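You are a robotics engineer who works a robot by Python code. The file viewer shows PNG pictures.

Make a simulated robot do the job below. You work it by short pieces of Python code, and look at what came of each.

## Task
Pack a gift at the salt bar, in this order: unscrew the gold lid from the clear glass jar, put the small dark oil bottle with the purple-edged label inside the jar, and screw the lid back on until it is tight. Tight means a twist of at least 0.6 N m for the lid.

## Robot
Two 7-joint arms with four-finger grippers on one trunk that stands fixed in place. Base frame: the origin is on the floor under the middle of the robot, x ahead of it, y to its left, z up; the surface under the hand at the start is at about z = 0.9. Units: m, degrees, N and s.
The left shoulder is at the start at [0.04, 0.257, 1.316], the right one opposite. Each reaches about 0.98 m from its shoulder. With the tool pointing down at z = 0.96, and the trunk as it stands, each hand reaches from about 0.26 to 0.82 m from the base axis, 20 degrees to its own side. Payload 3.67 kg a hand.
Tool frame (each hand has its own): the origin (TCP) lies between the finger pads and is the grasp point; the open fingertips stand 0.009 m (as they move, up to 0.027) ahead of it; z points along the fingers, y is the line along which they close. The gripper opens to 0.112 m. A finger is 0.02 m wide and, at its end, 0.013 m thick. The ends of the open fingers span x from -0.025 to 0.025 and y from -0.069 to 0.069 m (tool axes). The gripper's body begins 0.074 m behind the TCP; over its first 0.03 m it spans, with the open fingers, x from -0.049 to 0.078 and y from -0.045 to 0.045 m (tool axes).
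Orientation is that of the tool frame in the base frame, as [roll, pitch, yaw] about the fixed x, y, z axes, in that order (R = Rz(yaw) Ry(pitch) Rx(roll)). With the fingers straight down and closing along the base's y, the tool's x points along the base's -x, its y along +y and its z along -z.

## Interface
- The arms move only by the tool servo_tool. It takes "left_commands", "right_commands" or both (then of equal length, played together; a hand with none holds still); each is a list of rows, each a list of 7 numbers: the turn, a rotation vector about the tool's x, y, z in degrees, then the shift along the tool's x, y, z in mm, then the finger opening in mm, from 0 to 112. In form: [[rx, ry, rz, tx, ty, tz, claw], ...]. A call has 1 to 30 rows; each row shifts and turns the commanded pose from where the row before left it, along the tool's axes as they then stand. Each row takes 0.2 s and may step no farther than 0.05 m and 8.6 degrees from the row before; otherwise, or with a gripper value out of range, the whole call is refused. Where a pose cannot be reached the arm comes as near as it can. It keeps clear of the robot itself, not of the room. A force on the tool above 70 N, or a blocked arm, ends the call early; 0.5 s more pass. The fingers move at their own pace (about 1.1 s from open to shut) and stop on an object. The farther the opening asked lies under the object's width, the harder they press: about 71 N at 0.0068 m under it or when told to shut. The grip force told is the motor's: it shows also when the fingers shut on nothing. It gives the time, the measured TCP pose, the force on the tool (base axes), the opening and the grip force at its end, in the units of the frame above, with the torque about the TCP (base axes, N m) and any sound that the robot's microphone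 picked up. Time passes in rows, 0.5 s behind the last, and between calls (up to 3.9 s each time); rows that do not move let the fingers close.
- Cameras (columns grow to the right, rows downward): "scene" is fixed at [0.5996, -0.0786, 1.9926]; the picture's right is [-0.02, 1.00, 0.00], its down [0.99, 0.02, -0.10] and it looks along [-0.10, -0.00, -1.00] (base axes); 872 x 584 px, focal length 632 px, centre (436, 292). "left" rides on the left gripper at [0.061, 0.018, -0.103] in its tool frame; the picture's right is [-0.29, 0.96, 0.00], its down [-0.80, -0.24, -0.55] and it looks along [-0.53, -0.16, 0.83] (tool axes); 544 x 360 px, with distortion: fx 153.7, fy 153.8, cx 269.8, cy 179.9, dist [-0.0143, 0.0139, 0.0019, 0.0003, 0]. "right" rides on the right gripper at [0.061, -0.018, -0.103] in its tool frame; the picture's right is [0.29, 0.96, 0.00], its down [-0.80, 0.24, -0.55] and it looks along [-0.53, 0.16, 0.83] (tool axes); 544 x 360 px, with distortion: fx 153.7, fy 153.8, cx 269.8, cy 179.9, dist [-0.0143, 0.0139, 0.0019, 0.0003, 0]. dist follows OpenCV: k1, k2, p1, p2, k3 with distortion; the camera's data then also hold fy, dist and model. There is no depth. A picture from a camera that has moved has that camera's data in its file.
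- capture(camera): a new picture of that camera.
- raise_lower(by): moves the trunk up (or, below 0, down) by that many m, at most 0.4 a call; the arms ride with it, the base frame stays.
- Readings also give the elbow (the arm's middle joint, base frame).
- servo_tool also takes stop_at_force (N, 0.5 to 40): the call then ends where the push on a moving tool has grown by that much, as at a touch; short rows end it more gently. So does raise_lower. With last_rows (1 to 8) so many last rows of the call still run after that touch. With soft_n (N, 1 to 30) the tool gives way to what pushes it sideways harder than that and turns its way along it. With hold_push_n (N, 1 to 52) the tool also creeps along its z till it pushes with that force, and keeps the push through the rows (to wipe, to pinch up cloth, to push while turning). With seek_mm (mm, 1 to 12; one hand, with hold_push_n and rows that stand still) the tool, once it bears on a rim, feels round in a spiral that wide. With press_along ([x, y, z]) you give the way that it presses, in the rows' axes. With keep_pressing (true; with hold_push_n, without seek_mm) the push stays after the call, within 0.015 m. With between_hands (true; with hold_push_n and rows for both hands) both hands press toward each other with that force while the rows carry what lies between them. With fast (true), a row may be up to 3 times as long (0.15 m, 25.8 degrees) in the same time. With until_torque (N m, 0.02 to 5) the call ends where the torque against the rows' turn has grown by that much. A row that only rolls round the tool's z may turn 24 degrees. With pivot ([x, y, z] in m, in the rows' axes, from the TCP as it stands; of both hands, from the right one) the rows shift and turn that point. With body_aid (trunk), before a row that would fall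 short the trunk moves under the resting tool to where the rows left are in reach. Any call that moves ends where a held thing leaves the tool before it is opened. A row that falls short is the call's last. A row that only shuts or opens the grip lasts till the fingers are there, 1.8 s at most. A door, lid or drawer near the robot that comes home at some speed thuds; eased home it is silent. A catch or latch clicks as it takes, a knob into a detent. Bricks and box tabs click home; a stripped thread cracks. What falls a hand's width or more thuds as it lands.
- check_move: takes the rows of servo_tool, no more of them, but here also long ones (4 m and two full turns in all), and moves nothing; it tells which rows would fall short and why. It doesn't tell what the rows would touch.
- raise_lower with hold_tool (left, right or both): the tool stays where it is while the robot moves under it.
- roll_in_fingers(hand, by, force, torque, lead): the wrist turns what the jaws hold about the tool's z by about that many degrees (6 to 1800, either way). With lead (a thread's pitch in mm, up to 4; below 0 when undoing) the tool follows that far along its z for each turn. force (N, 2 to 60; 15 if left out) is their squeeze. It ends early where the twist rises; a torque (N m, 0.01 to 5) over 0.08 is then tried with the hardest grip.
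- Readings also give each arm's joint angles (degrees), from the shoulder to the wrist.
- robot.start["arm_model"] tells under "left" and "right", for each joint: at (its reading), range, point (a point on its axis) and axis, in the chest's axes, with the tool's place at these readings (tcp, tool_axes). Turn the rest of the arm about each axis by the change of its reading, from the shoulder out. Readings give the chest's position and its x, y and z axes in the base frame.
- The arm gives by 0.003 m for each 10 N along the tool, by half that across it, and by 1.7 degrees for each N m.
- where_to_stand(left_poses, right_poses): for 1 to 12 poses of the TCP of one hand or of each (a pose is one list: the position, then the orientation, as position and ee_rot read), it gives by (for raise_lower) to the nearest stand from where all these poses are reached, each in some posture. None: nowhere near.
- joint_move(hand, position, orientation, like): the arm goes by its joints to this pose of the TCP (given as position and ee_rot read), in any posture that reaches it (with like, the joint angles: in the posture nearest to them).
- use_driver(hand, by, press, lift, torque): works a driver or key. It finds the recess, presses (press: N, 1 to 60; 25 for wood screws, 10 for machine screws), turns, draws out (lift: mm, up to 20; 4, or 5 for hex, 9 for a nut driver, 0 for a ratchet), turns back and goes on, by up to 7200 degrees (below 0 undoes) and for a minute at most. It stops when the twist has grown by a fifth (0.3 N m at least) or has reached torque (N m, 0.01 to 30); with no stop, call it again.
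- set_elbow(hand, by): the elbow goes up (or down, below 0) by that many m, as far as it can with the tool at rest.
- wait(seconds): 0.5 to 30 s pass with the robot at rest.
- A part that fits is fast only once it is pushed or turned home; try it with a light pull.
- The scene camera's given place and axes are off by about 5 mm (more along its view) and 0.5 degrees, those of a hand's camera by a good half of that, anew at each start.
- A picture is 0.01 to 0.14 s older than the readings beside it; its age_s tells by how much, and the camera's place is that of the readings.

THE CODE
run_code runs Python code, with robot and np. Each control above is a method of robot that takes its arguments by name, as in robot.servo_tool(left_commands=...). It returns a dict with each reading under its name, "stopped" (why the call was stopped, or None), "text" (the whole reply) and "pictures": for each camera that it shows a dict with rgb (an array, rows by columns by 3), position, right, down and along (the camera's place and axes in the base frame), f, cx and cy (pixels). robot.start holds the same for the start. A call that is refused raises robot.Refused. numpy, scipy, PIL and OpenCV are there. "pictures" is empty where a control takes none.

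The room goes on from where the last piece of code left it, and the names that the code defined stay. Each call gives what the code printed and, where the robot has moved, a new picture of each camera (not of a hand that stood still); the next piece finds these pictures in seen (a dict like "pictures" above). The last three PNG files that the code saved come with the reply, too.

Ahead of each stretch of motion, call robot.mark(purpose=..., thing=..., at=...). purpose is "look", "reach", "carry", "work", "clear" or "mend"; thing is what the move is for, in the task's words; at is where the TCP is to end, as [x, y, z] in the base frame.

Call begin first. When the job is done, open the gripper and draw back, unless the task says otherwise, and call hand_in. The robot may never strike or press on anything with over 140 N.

Request:
begin()

```text
The code runs in /workdir/runs/start0.
time_s: 0.0
left_position: [0.3344, 0.1082, 1.3298]
left_ee_rot: [-180.0, -0.1, -179.9]
left_contact_force: [-0.6, -1.0, 0.4]
left_torque: [-0.01, -0.01, -0.03]
left_width: 0.112
left_grasp_force: 0.0
left_joint angles: [111.5, 45.4, -72.1, 125.7, -57.3, 106.4, -92.4]
left_elbow: [0.2877, 0.4838, 1.4219]
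right_position: [0.4282, -0.2731, 1.2716]
right_ee_rot: [179.8, -0.1, -179.9]
right_contact_force: [0.5, -0.4, -0.6]
right_torque: [-0.01, -0.02, -0.06]
right_width: 0.1121
right_grasp_force: 0.3
right_joint angles: [108.6, 68.6, -82.8, 121.8, -70.7, 106.7, -123.5]
right_elbow: [0.1851, -0.574, 1.3721]
trunk travel left (down, up): [-0.436, 0.077]
chest position: [0.0055, -0.0021, 1.3145]
chest axes: [[1.0, 0.0, -0.0037], [0.0, 1.0, 0.0007], [0.0037, -0.0007, 1.0]]
at 0 s; pictures: scene, right, left
```

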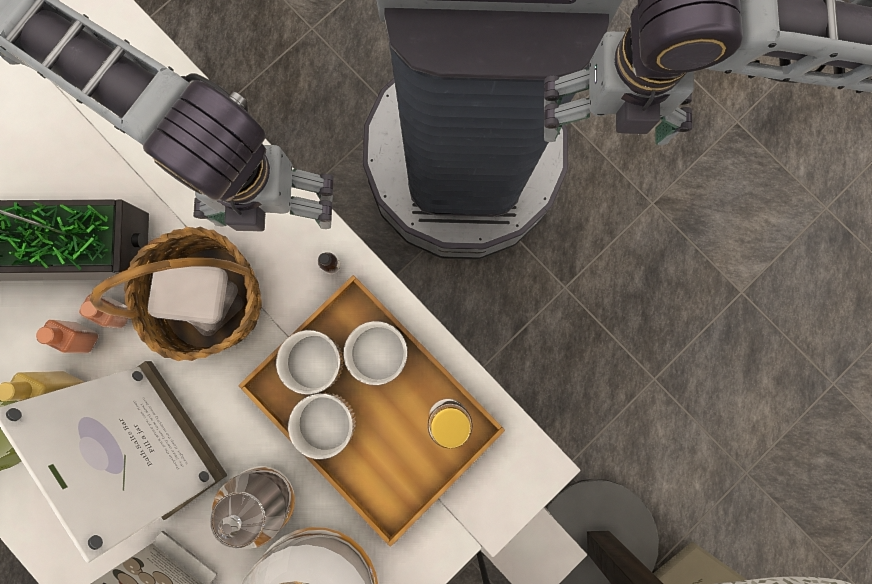

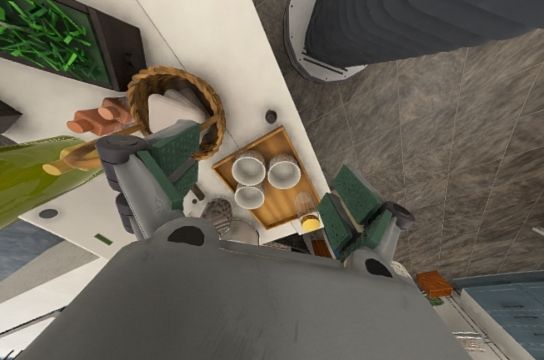

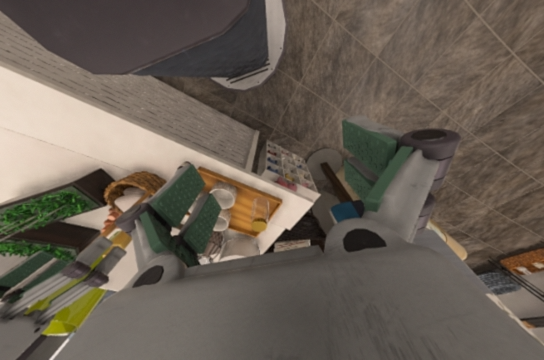

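```python
import cv2, json
from PIL import Image
S=robot.start
print(S.keys())
for k,v in S.items():
    if k not in('pictures',): print(k, v)
P=S['pictures']
for c in P:
    print(c,{k:v for k,v in P[c].items() if k!='rgb'})
def crop(p,x0,y0,x1,y1,s,name):
    im=Image.fromarray(p['rgb'][y0:y1,x0:x1]).resize(((x1-x0)*s,(y1-y0)*s),Image.BICUBIC); im.save(name)
crop(P['scene'],400,370,500,470,9,'a.png')
crop(P['scene'],290,225,370,305,10,'b.png')
crop(P['right'],230,90,350,250,6,'c.png')
```

```text
dict_keys(['stopped', 'text', 'time_s', 'left_position', 'left_ee_rot', 'left_contact_force', 'left_torque', 'left_width', 'left_grasp_force', 'left_joint angles', 'left_elbow', 'right_position', 'right_ee_rot', 'right_contact_force', 'right_torque', 'right_width', 'right_grasp_force', 'right_joint angles', 'right_elbow', 'trunk travel left (down, up)', 'chest position', 'chest axes', 'pictures', 'arm_model'])
stopped None
text time_s: 0.0
left_position: [0.3344, 0.1082, 1.3298]
left_ee_rot: [-180.0, -0.1, -179.9]
left_contact_force: [-0.6, -1.0, 0.4]
left_torque: [-0.01, -0.01, -0.03]
left_width: 0.112
left_grasp_force: 0.0
left_joint angles: [111.5, 45.4, -72.1, 125.7, -57.3, 106.4, -92.4]
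left_elbow: [0.2877, 0.4838, 1.4219]
right_position: [0.4282, -0.2731, 1.2716]
right_ee_rot: [179.8, -0.1, -179.9]
right_contact_force: [0.5, -0.4, -0.6]
right_torque: [-0.01, -0.02, -0.06]
right_width: 0.1121
right_grasp_force: 0.3
right_joint angles: [108.6, 68.6, -82.8, 121.8, -70.7, 106.7, -123.5]
right_elbow: [0.1851, -0.574, 1.3721]
trunk travel left (down, up): [-0.436, 0.077]
chest position: [0.0055, -0.0021, 1.3145]
chest axes: [[1.0, 0.0, -0.0037], [0.0, 1.0, 0.0007], [0.0037, -0.0007, 1.0]]
time_s 0.0
left_position [0.3344, 0.1082, 1.3298]
left_ee_rot [-180.0, -0.1, -179.9]
left_contact_force [-0.6, -1.0, 0.4]
left_torque [-0.01, -0.01, -0.03]
left_width 0.112
left_grasp_force 0.0
left_joint angles [111.5, 45.4, -72.1, 125.7, -57.3, 106.4, -92.4]
left_elbow [0.2877, 0.4838, 1.4219]
right_position [0.4282, -0.2731, 1.2716]
right_ee_rot [179.8, -0.1, -179.9]
right_contact_force [0.5, -0.4, -0.6]
right_torque [-0.01, -0.02, -0.06]
right_width 0.1121
right_grasp_force 0.3
right_joint angles [108.6, 68.6, -82.8, 121.8, -70.7, 106.7, -123.5]
right_elbow [0.1851, -0.574, 1.3721]
trunk travel left (down, up) [-0.436, 0.077]
chest position [0.0055, -0.0021, 1.3145]
chest axes [[1.0, 0.0, -0.0037], [0.0, 1.0, 0.0007], [0.0037, -0.0007, 1.0]]
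arm_model {'left': {'at': [111.47, 45.43, -72.05, 125.72, -57.27, 106.42, -92.39], 'range': [[-66.0, 170.0], [-23.0, 147.0], [-147.0, 147.0], [2.0, 144.0], [-164.0, 164.0], [-115.0, 115.0], [-172.0, 172.0]], 'point': [[0.0351, 0.182, 0.0009], [0.0351, 0.2574, 0.0009], [0.1039, 0.3325, 0.0282], [0.281, 0.4863, 0.1092], [0.3127, 0.3699, 0.1626], [0.3231, 0.1097, 0.24], [0.3235, 0.1096, 0.185]], 'axis': [[0.0, -1.0, 0.0007], [-0.3694, 0.0006, 0.9293], [-0.6521, -0.7126, -0.2588], [0.5554, -0.2168, -0.8028], [-0.0382, 0.9577, -0.2851], [0.9991, 0.0418, 0.0064], [-0.0065, 0.0022, 1.0]], 'slides': [False, False, False, False, False, False, False], 'tcp': [0.3246, 0.1093, 0.0185], 'tool_axes': [[-1.0, 0.0, -0.0065], [0.0, 1.0, -0.0022], [0.0065, -0.0022, -1.0]]}, 'right': {'at': [108.55, 68.62, -82.76, 121.79, -70.72, 106.72, -123.49], 'range': [[-66.0, 170.0], [-23.0, 147.0], [-147.0, 147.0], [2.0, 144.0], [-164.0, 164.0], [-115.0, 115.0], [-172.0, 172.0]], 'point': [[0.0351, -0.1802, 0.0012], [0.0351, -0.2557, 0.0012], [0.0715, -0.3538, 0.0137], [0.1834, -0.5712, 0.0561], [0.2745, -0.4886, 0.1037], [0.4177, -0.2718, 0.183], [0.418, -0.2717, 0.128]], 'axis': [[0.0, -1.0, 0.0007], [0.3217, -0.0006, -0.9468], [0.3451, -0.9311, 0.1179], [-0.4302, -0.0453, 0.9016], [0.5272, 0.7981, 0.2917], [-0.8337, 0.5522, -0.0039], [0.0056, 0.0013, -1.0]], 'slides': [False, False, False, False, False, False, False], 'tcp': [0.4189, -0.2715, -0.0385], 'tool_axes': [[-1.0, 0.0006, -0.0056], [0.0005, 1.0, 0.0013], [0.0056, 0.0013, -1.0]]}}
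scene {'position': array([ 0.5996, -0.0786,  1.9926]), 'right': array([-0.0241,  0.9997,  0.    ]), 'down': array([ 0.9949,  0.0239, -0.0983]), 'along': array([-0.0982, -0.0024, -0.9952]), 'f': 631.7, 'cx': 436.0, 'cy': 292.0, 'age_s': 0.107}
right {'position': array([ 0.3679, -0.2924,  1.3747]), 'right': array([-0.2867,  0.9581,  0.0028]), 'down': array([0.7986, 0.2374, 0.5531]), 'along': array([ 0.5292,  0.1608, -0.8331]), 'f': 153.7, 'cx': 269.8, 'cy': 179.9, 'fy': 153.8, 'dist': array([-0.0143,  0.0139,  0.0019,  0.0003,  0.    ]), 'model': 'radial', 'age_s': 0.036}
left {'position': array([0.273 , 0.1276, 1.4349]), 'right': array([ 0.2886,  0.9575, -0.0023]), 'down': array([ 0.798 , -0.2392,  0.5532]), 'along': array([ 0.529 , -0.1614, -0.8331]), 'f': 153.7, 'cx': 269.8, 'cy': 179.9, 'fy': 153.8, 'dist': array([-0.0143,  0.0139,  0.0019,  0.0003,  0.    ]), 'model': 'radial', 'age_s': 0.043}
at 0 s; pictures: a.png, b.png, c.png
```

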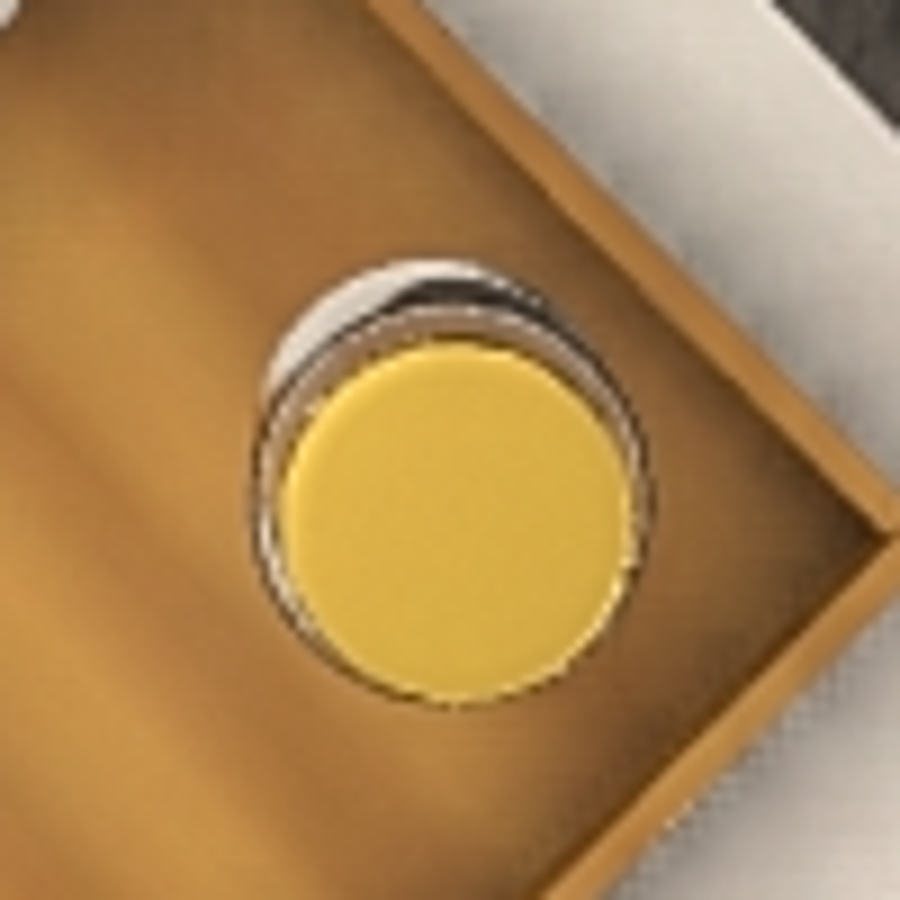

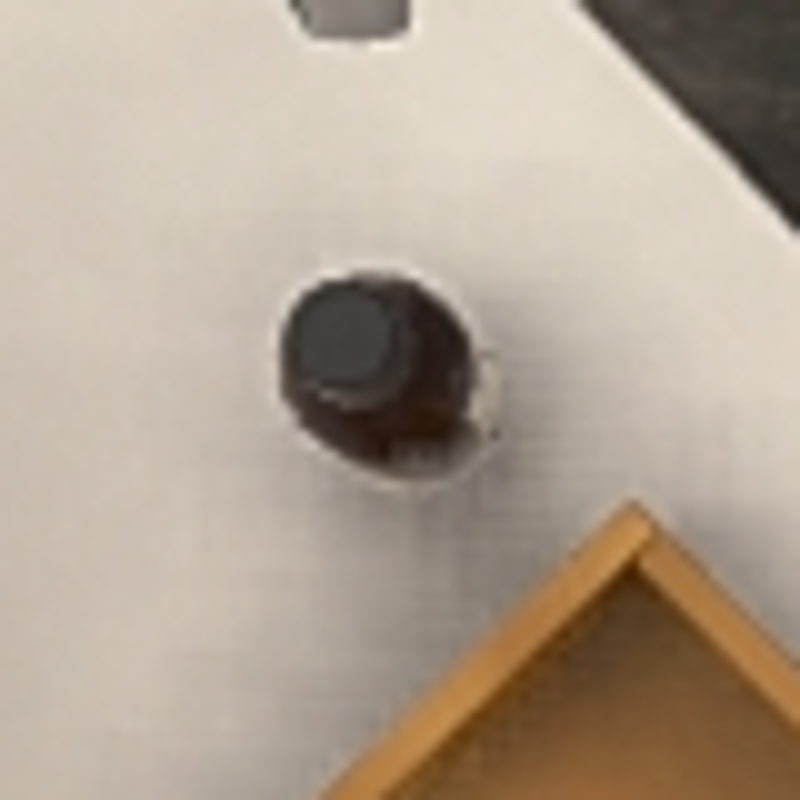

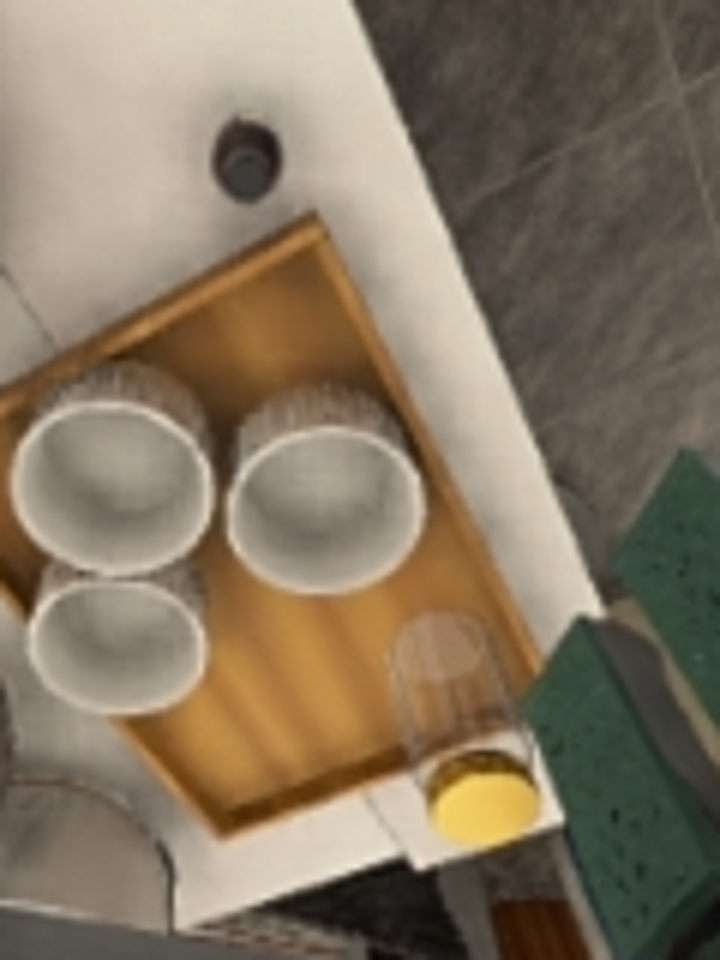

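```python
from scipy.spatial.transform import Rotation as Rot
def ray(p,u,v):
    if 'dist' in p:
        K=np.array([[p['f'],0,p['cx']],[0,p['fy'],p['cy']],[0,0,1]])
        x,y=cv2.undistortPointsIter(np.array([[[u,v]]],float),K,np.array(p['dist']),None,None,(3,100,1e-9))[0,0]
    else:
        x=(u-p['cx'])/p['f']; y=(v-p['cy'])/p['f']
    d=np.array(p['along'])+x*np.array(p['right'])+y*np.array(p['down'])
    return np.array(p['position']),d/np.linalg.norm(d)
def proj(p,X):
    X=np.atleast_2d(np.array(X,float))-np.array(p['position'])
    x=X@p['right']/(X@p['along']); y=X@p['down']/(X@p['along'])
    if 'dist' in p:
        k1,k2,p1,p2,k3=p['dist']; r2=x*x+y*y; rad=1+k1*r2+k2*r2**2+k3*r2**3
        x,y=x*rad+2*p1*x*y+p2*(r2+2*x*x), y*rad+p1*(r2+2*y*y)+2*p2*x*y
    return np.c_[p['cx']+p['f']*x,p['cy']+p.get('fy',p['f'])*y]
def onz(p,u,v,z):
    o,d=ray(p,u,v); return o+d*(z-o[2])/d[2]
def tri(obs):
    A=np.zeros((3,3));b=np.zeros(3)
    for p,u,v in obs:
        o,d=ray(p,u,v);M=np.eye(3)-np.outer(d,d);A+=M;b+=M@o
    X=np.linalg.solve(A,b)
    return X,[np.round(proj(p,X)[0]-[u,v],2) for p,u,v in obs]
np.set_printoptions(precision=4,suppress=True)
crop(P['left'],190,160,300,260,9,'a.png')
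crop(P['scene'],220,250,600,570,3,'b.png')
crop(P['right'],200,100,340,250,7,'c.png')
```

```text
at 0 s; pictures: a.png, b.png, c.png
```

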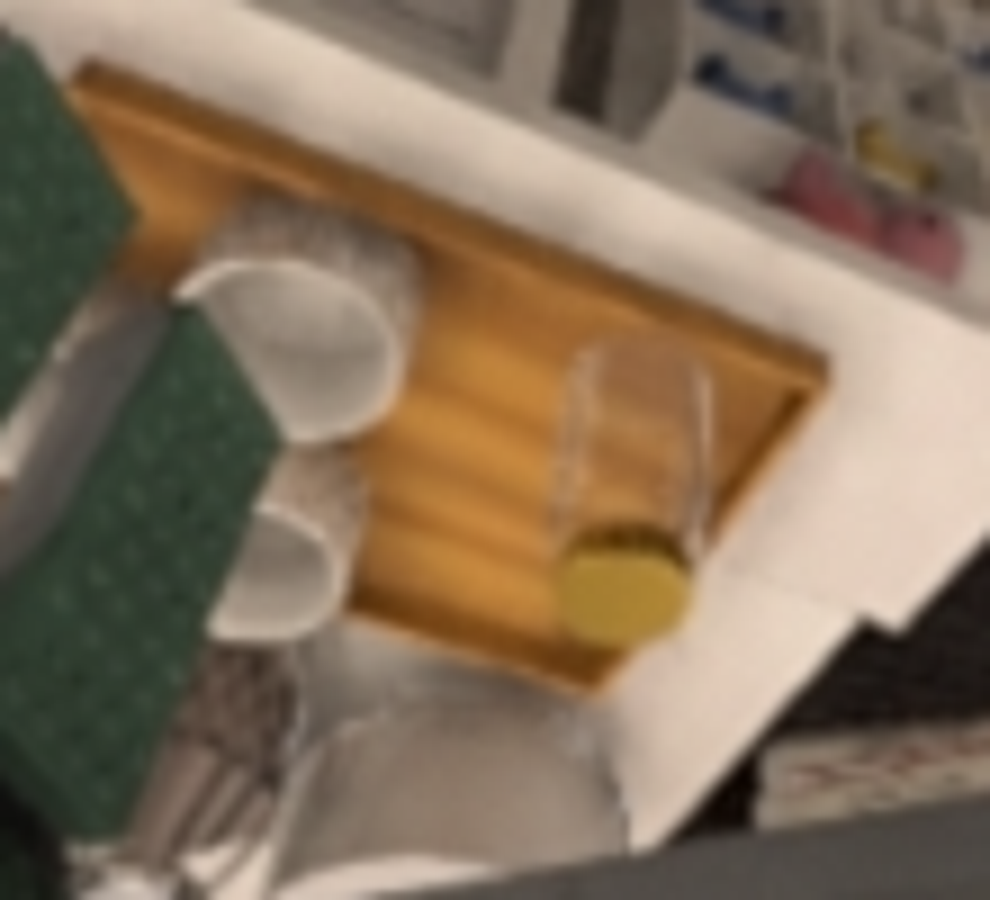

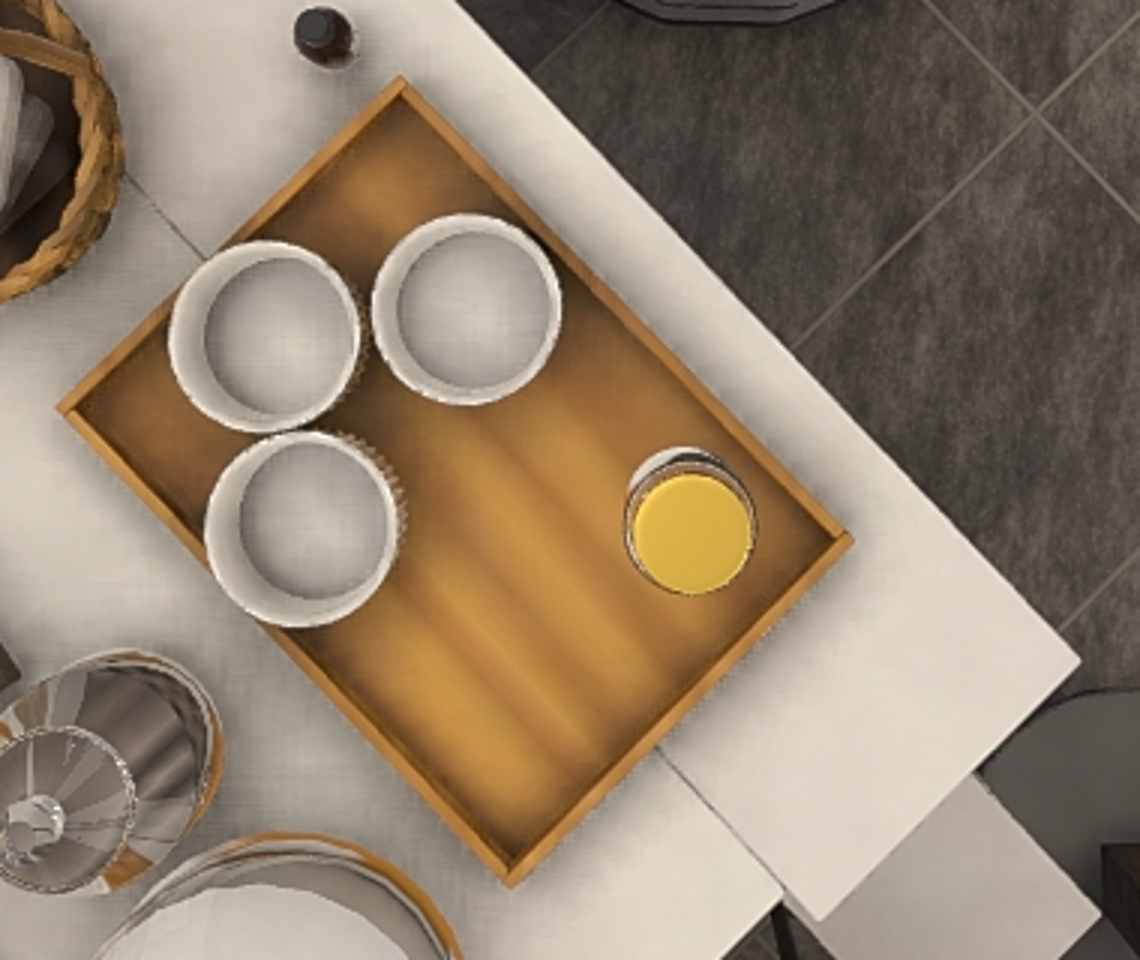

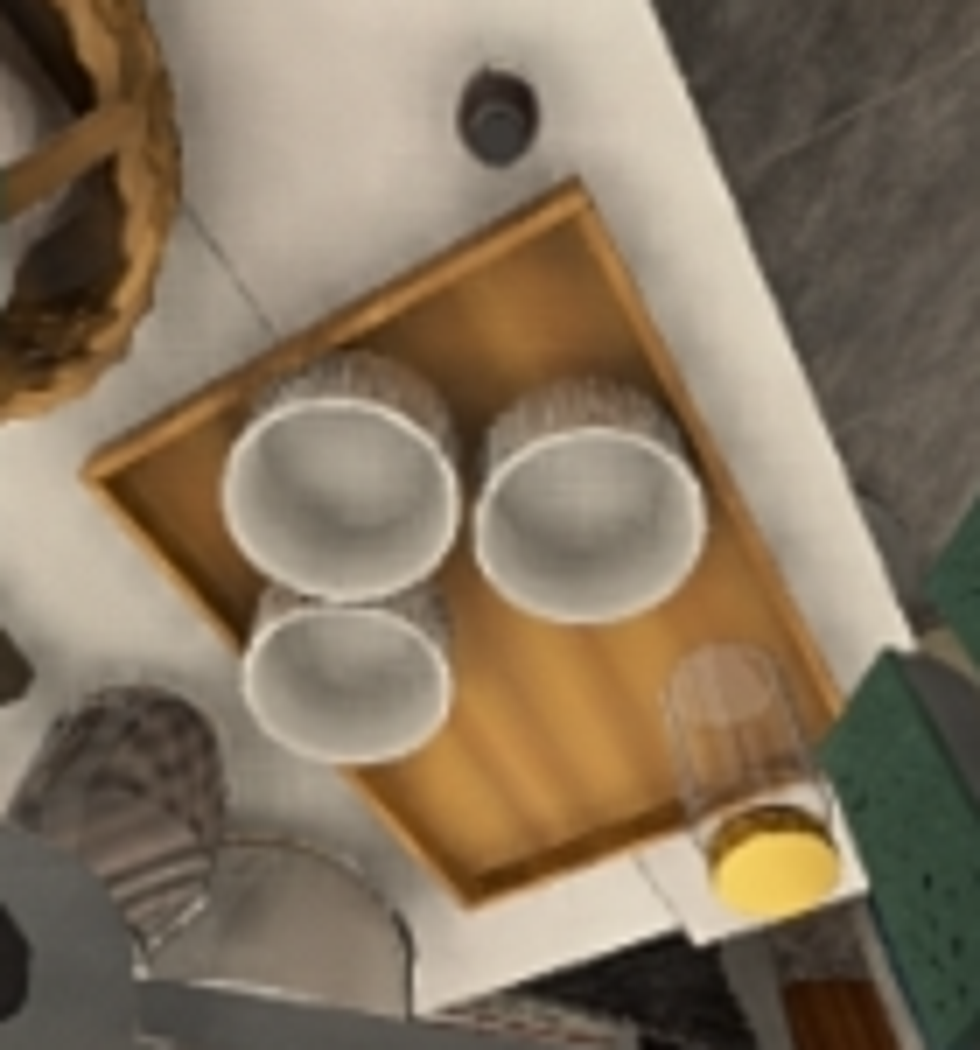

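```python
sc,rc,lc=P['scene'],P['right'],P['left']
def Sx(X,Y): return (sc,220+X/3,250+Y/3)
def Rx(X,Y): return (rc,200+X/7,100+Y/7)
def Lx(X,Y): return (lc,190+X/9,160+Y/9)
print('lid',tri([(sc,400+458/9,370+521/9),Rx(776,873),Lx(624,599)]))
print('lid RL',tri([Rx(776,873),Lx(624,599)]))
print('jar bottom',tri([Rx(724,688),Lx(643,385)]))
print('tray N',tri([Sx(399,76),Rx(584,188),Lx(72,88)]))
print('tray W',tri([Sx(56,408),Rx(80,473)]))
print('tray S',tri([Sx(511,888),Rx(470,912),Lx(596,696)]))
print('tray E',tri([Sx(853,540),Lx(828,380)]))
print('bottle cap',tri([(sc,290+34.5,225+33.5),Rx(497,132)]))
print('counter corner',tri([Sx(820,920),Lx(897,632)]))
print('counter corner2',tri([Sx(782,895),Lx(866,615),Rx(688,932)]))
print('ramekin',tri([Sx(467,309),Rx(589,524)]),tri([Sx(265,336),Rx(341,499)]),tri([Sx(302,528),Rx(347,683)]))
```

```text
lid (array([ 0.7091, -0.0509,  1.0437]), [array([2.03, 1.39]), array([0.08, 0.78]), array([-1.13, -0.84])])
lid RL (array([ 0.7133, -0.0488,  1.0408]), [array([-0.05,  1.02]), array([-0.19, -0.86])])
jar bottom (array([ 0.7146, -0.0475,  0.9062]), [array([-0.06,  0.67]), array([-0.17, -0.57])])
tray N (array([ 0.4697, -0.2212,  0.9267]), [array([1.01, 0.27]), array([-0.41,  0.76]), array([-0.64, -0.52])])
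tray W (array([ 0.6601, -0.4063,  0.9275]), [array([0.24, 0.04]), array([-0.14, -0.  ])])
tray S (array([ 0.911 , -0.1423,  0.9328]), [array([1.76, 0.38]), array([-0.31,  0.54]), array([-0.47, -0.48])])
tray E (array([0.7235, 0.0422, 0.9245]), [array([2.47, 1.02]), array([-0.99, -0.14])])
bottle cap (array([ 0.448 , -0.2643,  0.9707]), [array([ 0.11, -0.02]), array([-0.08,  0.03])])
counter corner (array([0.931 , 0.0296, 0.9137]), [array([3.43, 1.32]), array([-1.15, -0.16])])
counter corner2 (array([0.9194, 0.0128, 0.9064]), [array([5.7 , 0.79]), array([-1.48, -0.22]), array([-0.53,  0.18])])
ramekin (array([ 0.5992, -0.1758,  0.9624]), [array([ 0.51, -0.29]), array([-0.3,  0.1])]) (array([ 0.6169, -0.2849,  0.9638]), [array([0.03, 0.04]), array([-0.03,  0.  ])]) (array([ 0.7179, -0.2599,  0.9658]), [array([ 0.26, -0.04]), array([-0.13,  0.02])])
at 0 s; pictures: none, as the robot has not moved
```

```python
from scipy.spatial.transform import Slerp
from scipy.optimize import least_squares
def Rm(e): return Rot.from_euler('xyz',e,degrees=True).as_matrix()
def eul(R): return Rot.from_matrix(R).as_euler('xyz',degrees=True)
def rv(ax,deg): ax=np.array(ax,float); return Rot.from_rotvec(ax/np.linalg.norm(ax)*np.radians(deg)).as_matrix()
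def Rdown(yx):
    c,s=np.cos(np.radians(yx)),np.sin(np.radians(yx))
    x=np.array([c,s,0]);z=np.array([0,0,-1.]);return np.c_[x,np.cross(z,x),z]
def Rside(yaw,pitch):  # pitch below the horizontal; camera side up
    return Rdown(yaw)@rv([0,1,0],90-pitch)
def pose(r,h): return np.array(r[h+'_position']),Rm(r[h+'_ee_rot'])
def rows_from(p0,R0,path):
    out=[];p,R=np.array(p0),R0
    for q,Q,w in path:
        out.append([*np.degrees(Rot.from_matrix(R.T@Q).as_rotvec()),*(R.T@(q-p)*1000),w]);p,R=q,Q
    return [[float(a) for a in r] for r in out]
def ease(n,a=0.25):
    t=(np.arange(n)+.5)/n; v=np.minimum(1,np.minimum(t,1-t)/a); v=np.sin(v*np.pi/2); return np.cumsum(v)/v.sum()
def mx(rows):
    a=np.array(rows);return len(a),np.linalg.norm(a[:,:3],axis=1).max().round(1),np.linalg.norm(a[:,3:6],axis=1).max().round(1)
def bez(pts,s):
    pts=[np.array(p,float) for p in pts]
    while len(pts)>1: pts=[a+(b-a)*s for a,b in zip(pts,pts[1:])]
    return pts[0]
J=np.array([0.711,-0.049])
RL=Rside(-50,15); print(RL, eul(RL))
pLg=np.array([*J,0.968]); pLpre=pLg-0.095*RL[:,2]
pl,Rl=pose(S,'left');pr,Rr=pose(S,'right')
n=24;ss=ease(n)
sl=Slerp([0,1],Rot.from_matrix([Rl,RL]))
pathL=[(bez([pl,pLpre-0.14*RL[:,2]+[0,0,0.03],pLpre],s),sl(min(1,s)).as_matrix(),112) for s in ss]
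pRpre=np.array([*J,1.115])
pathR=[(bez([pr,pRpre+[-0.02,-0.02,0.12],pRpre],s),Rdown(180-300*s),112-22*s) for s in ss]
rowsL=rows_from(pl,Rl,pathL);rowsR=rows_from(pr,Rr,pathR)
print(mx(rowsL),mx(rowsR))
print(robot.check_move(left_commands=rowsL,right_commands=rowsR))
# further: into the grips and the unscrewing turn
L2=rows_from(pl,Rl,pathL[1::2]+[(pLg,RL,68)]*9)
R2=rows_from(pr,Rr,pathR[1::2]+[(np.array([*J,1.053]),Rdown(-120+40*i),58) for i in range(9)])
print(robot.check_move(left_commands=L2,right_commands=R2)['text'])
crop(sc,130,70,350,250,5,'a.png');crop(sc,530,0,750,160,5,'b.png')
Image.fromarray(rc['rgb']).resize((1632,1080),Image.BICUBIC).save('c.png')
```

```text
[[ 0.1664 -0.766   0.6209]
 [-0.1983 -0.6428 -0.7399]
 [ 0.9659  0.     -0.2588]] [-180.  -75.  -50.]
(24, np.float64(7.2), np.float64(31.6)) (24, np.float64(15.3), np.float64(28.8))
{'stopped': None, 'text': 'every row is in reach', 'every row is in reach': '', 'pictures': {}}
every row is in reach
at 0 s; pictures: scene, a.png, b.png, c.png
```

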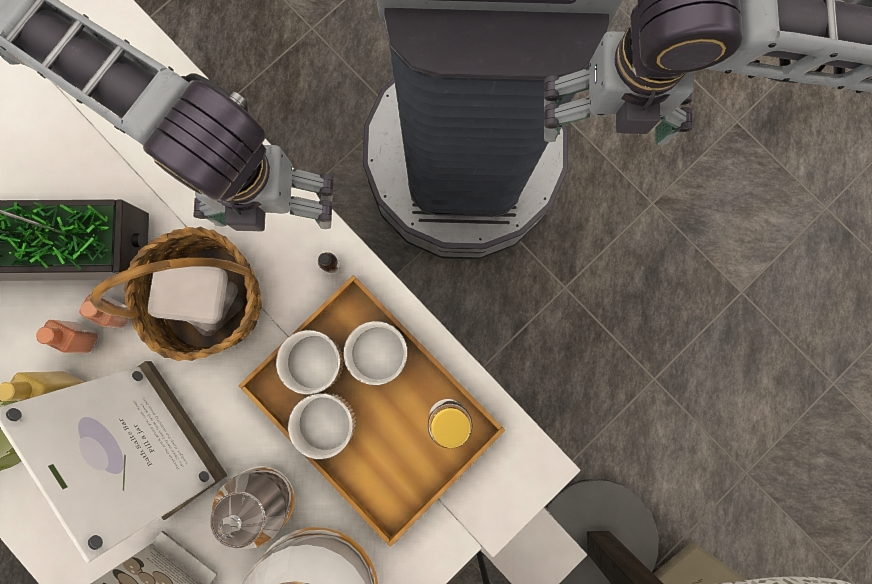

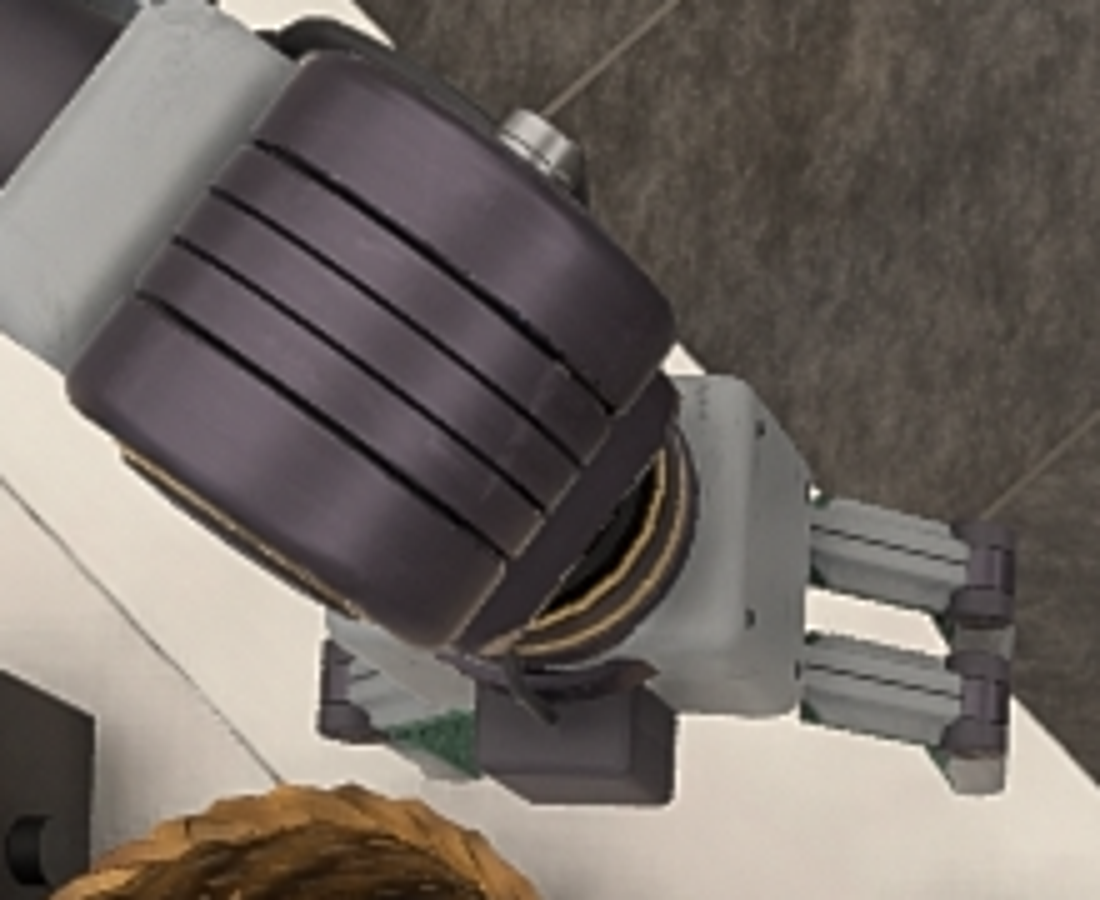

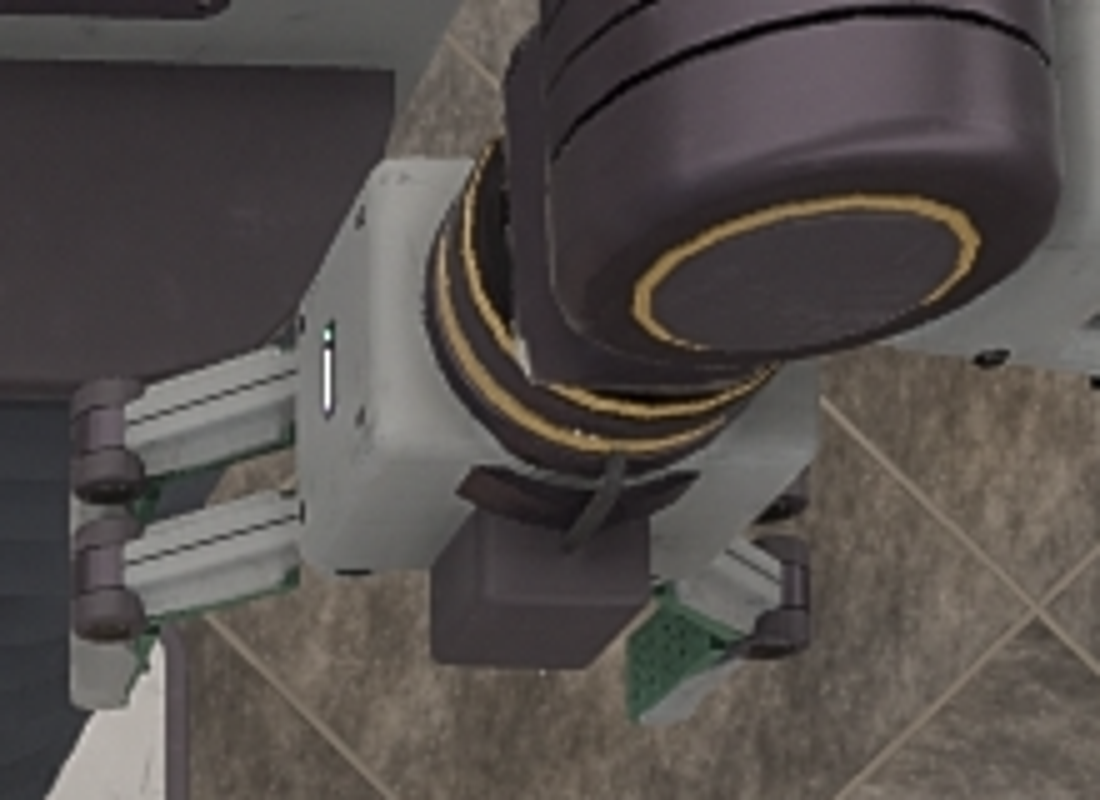

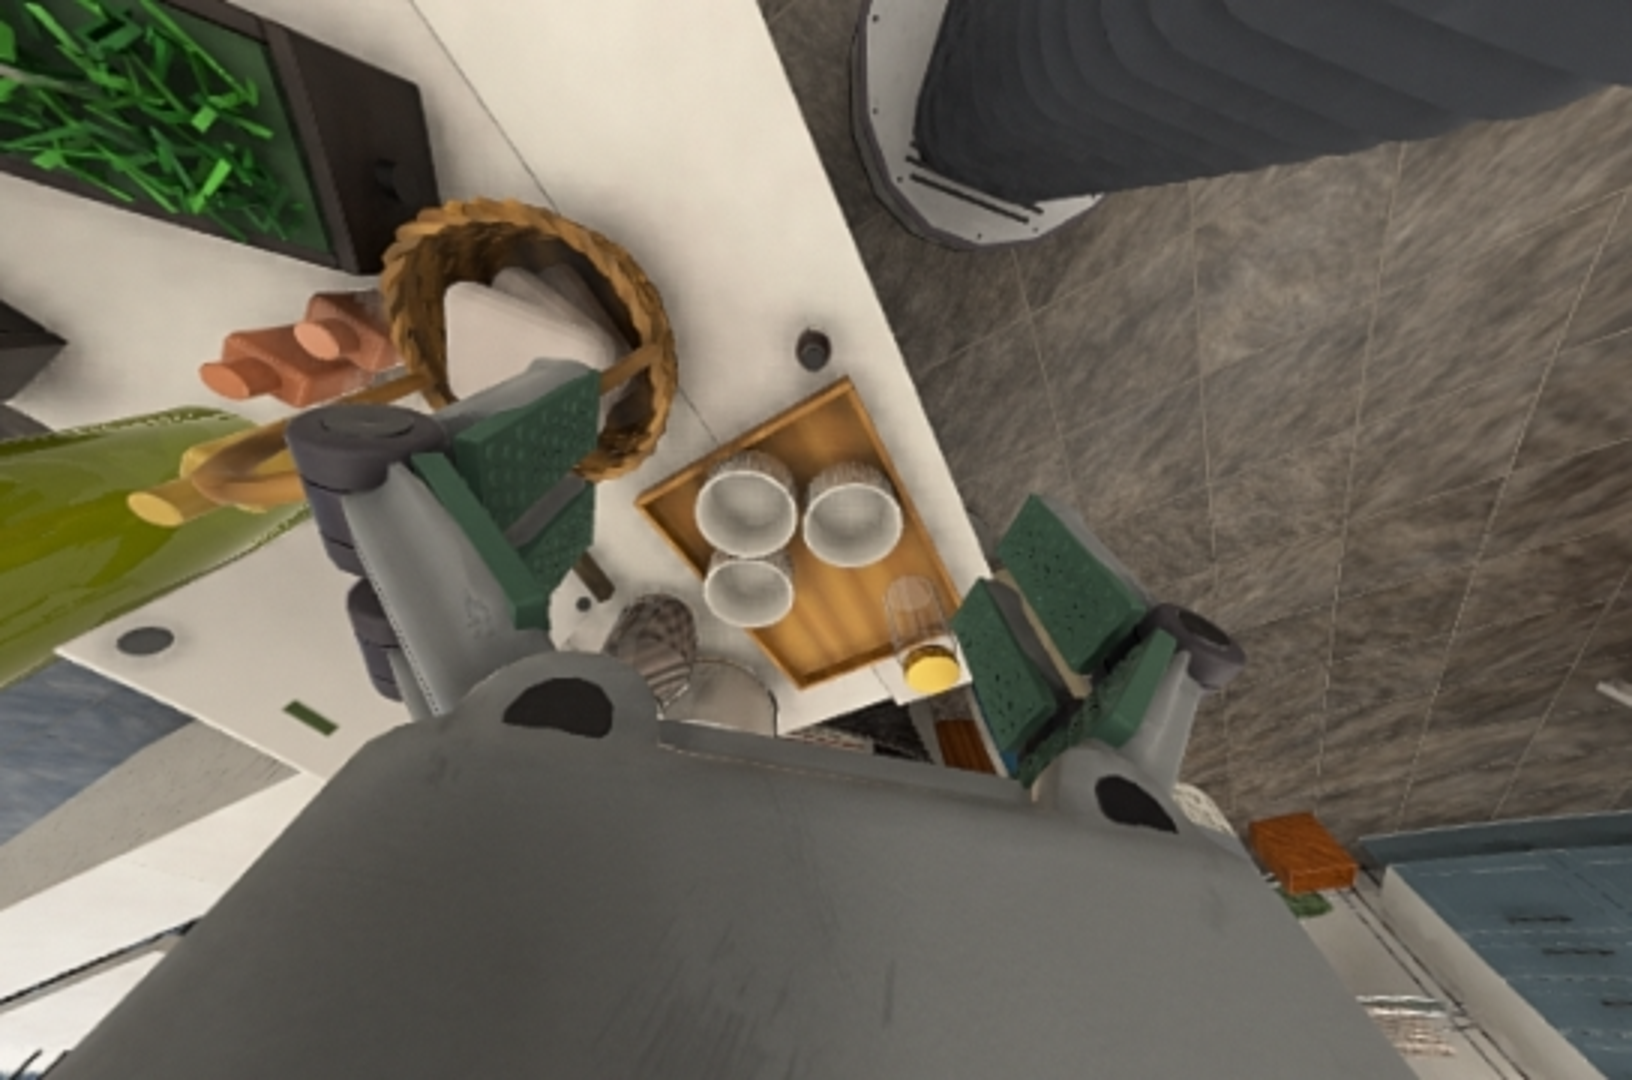

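```python
RL=Rside(-48,6)
pLg=np.array([*J,0.972]); pLpre=pLg-0.085*RL[:,2]
n=24;ss=ease(n)
sl=Slerp([0,1],Rot.from_matrix([Rl,RL]))
pathL=[(bez([pl,pLpre-0.14*RL[:,2]+[0,0,0.05],pLpre],s),sl(min(1,s)).as_matrix(),112) for s in ss]
pRpre=np.array([*J,1.105])
pathR=[(bez([pr,pRpre+[-0.02,-0.02,0.15],pRpre],s),Rdown(180-300*s),112-28*s) for s in ss]
rowsL=rows_from(pl,Rl,pathL);rowsR=rows_from(pr,Rr,pathR)
print(mx(rowsL),mx(rowsR))
c1=robot.check_move(left_commands=rowsL,right_commands=rowsR)['text']
L2=rows_from(pl,Rl,pathL[1::2]+[(pLg,RL,68)]*17)
R2=rows_from(pr,Rr,pathR[1::2]+[(np.array([*J,1.05]),Rdown(-120+20*i),58) for i in range(17)])
c2=robot.check_move(left_commands=L2,right_commands=R2)['text']
print(c1,c2)
if c1==c2=='every row is in reach':
    robot.mark(purpose='reach',thing='clear glass jar and its gold lid',at=[float(a) for a in pLpre])
    r=robot.servo_tool(left_commands=rowsL,right_commands=rowsR,fast=True)
    print(r['text']); print(pLpre,eul(RL),pRpre,eul(Rdown(-120)))
```

```text
(24, np.float64(7.4), np.float64(32.3)) (24, np.float64(15.3), np.float64(28.6))
every row is in reach every row is in reach
time_s: 6.1
left_position: [0.6533, 0.0131, 0.9833]
left_ee_rot: [-179.1, -84.2, -49.0]
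left_contact_force: [-0.4, -0.3, -0.1]
left_torque: [0.02, 0.01, -0.04]
left_width: 0.112
left_grasp_force: 0.0
left_joint angles: [31.7, 36.9, -57.7, 94.2, -40.6, 2.0, -93.8]
left_elbow: [0.2118, 0.4437, 1.0753]
right_position: [0.7099, -0.0488, 1.1085]
right_ee_rot: [179.8, 0.0, -120.2]
right_contact_force: [0.5, -0.1, -0.5]
right_torque: [0.02, -0.02, -0.01]
right_width: 0.084
right_grasp_force: 0.2
right_joint angles: [101.2, 10.8, -109.0, 55.5, -71.3, 82.5, 161.9]
right_elbow: [0.3885, -0.2932, 1.3731]
left joints allow a turn about the tool's z of: [110.0, -360.0]
right joints allow a turn about the tool's z of: [10.0, -330.0]
trunk travel left (down, up): [-0.436, 0.077]
chest position: [0.0065, 0.0011, 1.3154]
chest axes: [[1.0, 0.0, -0.0052], [0.0, 1.0, -0.0005], [0.0052, 0.0005, 1.0]]
[0.6544 0.0138 0.9809] [-180.  -84.  -48.] [ 0.711 -0.049  1.105] [ 180.    0. -120.]
at 6 s; pictures: scene, right, left
```

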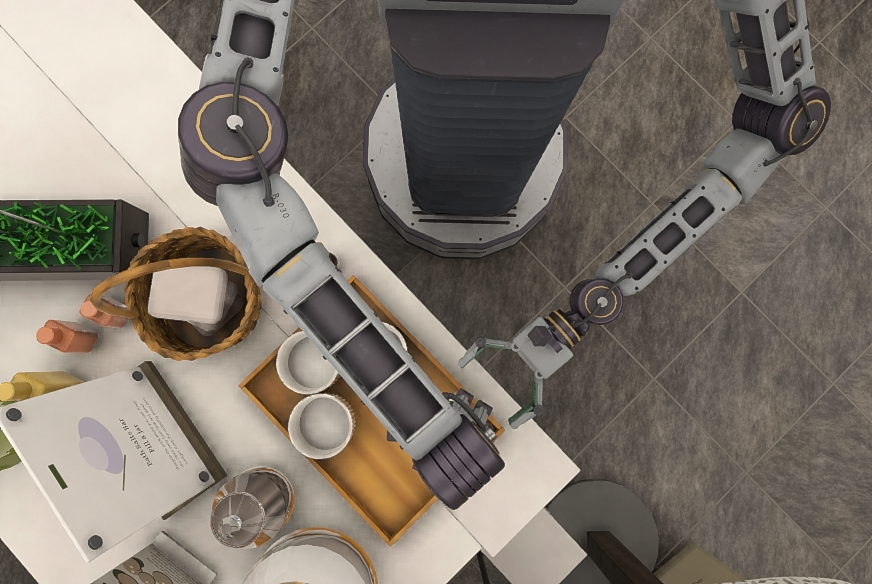

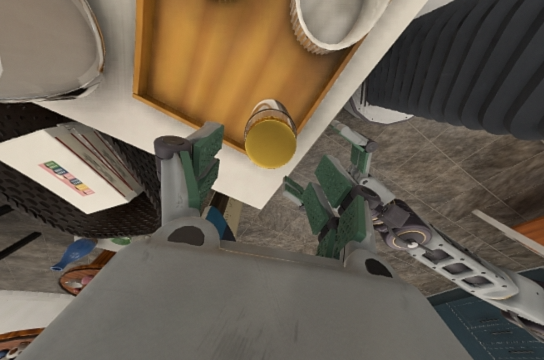

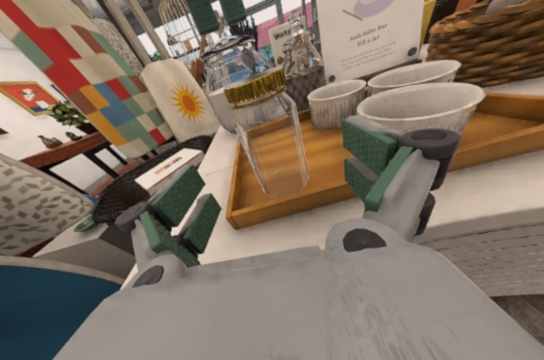

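```python
def cap(c):
    r=robot.capture(camera=c); return r['pictures'][c], r
L1,rr=cap('left');R1,_=cap('right');S1,_=cap('scene')
print(rr['text'])
print({k:v for k,v in L1.items() if k!='rgb'});print({k:v for k,v in r['pictures']['left'].items() if k!='rgb'} if r['pictures'] else None)
from PIL import ImageDraw
def virt(p,target,up=(0,0,1),f=1500,W=900,H=900):
    o=np.array(p['position']);a=np.array(target)-o;a/=np.linalg.norm(a)
    rt=np.cross(a,up);rt/=np.linalg.norm(rt);dn=np.cross(a,rt)
    U,V=np.meshgrid(np.arange(W)-W/2,np.arange(H)-H/2)
    X=o+a+U.reshape(-1,1)/f*rt+V.reshape(-1,1)/f*dn
    uv=proj(p,X).reshape(H,W,2).astype(np.float32)-OFF
    return dict(rgb=cv2.remap(p['rgb'],uv[...,0],uv[...,1],cv2.INTER_CUBIC),position=o,right=rt,down=dn,along=a,f=f,cx=W/2,cy=H/2)
OFF=0.5
def circ(c,rad,n=72,ax=(0,0,1)):
    ax=np.array(ax,float);u=np.cross(ax,[1,0.1,0.01]);u/=np.linalg.norm(u);v=np.cross(ax,u)
    t=np.linspace(0,2*np.pi,n,endpoint=False);return np.array(c)+rad*(np.cos(t)[:,None]*u+np.sin(t)[:,None]*v)
def show(v,name,sets=()):
    im=Image.fromarray(v['rgb']);d=ImageDraw.Draw(im)
    for X,col in sets:
        for u,w in proj(v,X): d.ellipse([u-1,w-1,u+1,w+1],fill=col)
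    im.save(name)
vL=virt(L1,[*J,0.98],f=950);vR=virt(R1,[*J,1.04],up=(1,0,0),f=1600)
sets=[(circ([*J,1.042],0.029),'red'),(circ([*J,0.906],0.034),'cyan')]
show(vL,'a.png',sets);show(vR,'b.png',sets)
crop(S1,440,270,640,450,5,'c.png')
```

```text
taken
{'position': array([0.5752, 0.0735, 1.0553]), 'right': array([-0.7328, -0.616 , -0.289 ]), 'down': array([-0.241 ,  0.6321, -0.7365]), 'along': array([ 0.6365, -0.4701, -0.6116]), 'f': 153.7, 'cx': 269.8, 'cy': 179.9, 'fy': 153.8, 'dist': array([-0.0143,  0.0139,  0.0019,  0.0003,  0.    ]), 'model': 'radial', 'age_s': 0.027}
None
at 6 s; pictures: a.png, b.png, c.png
```

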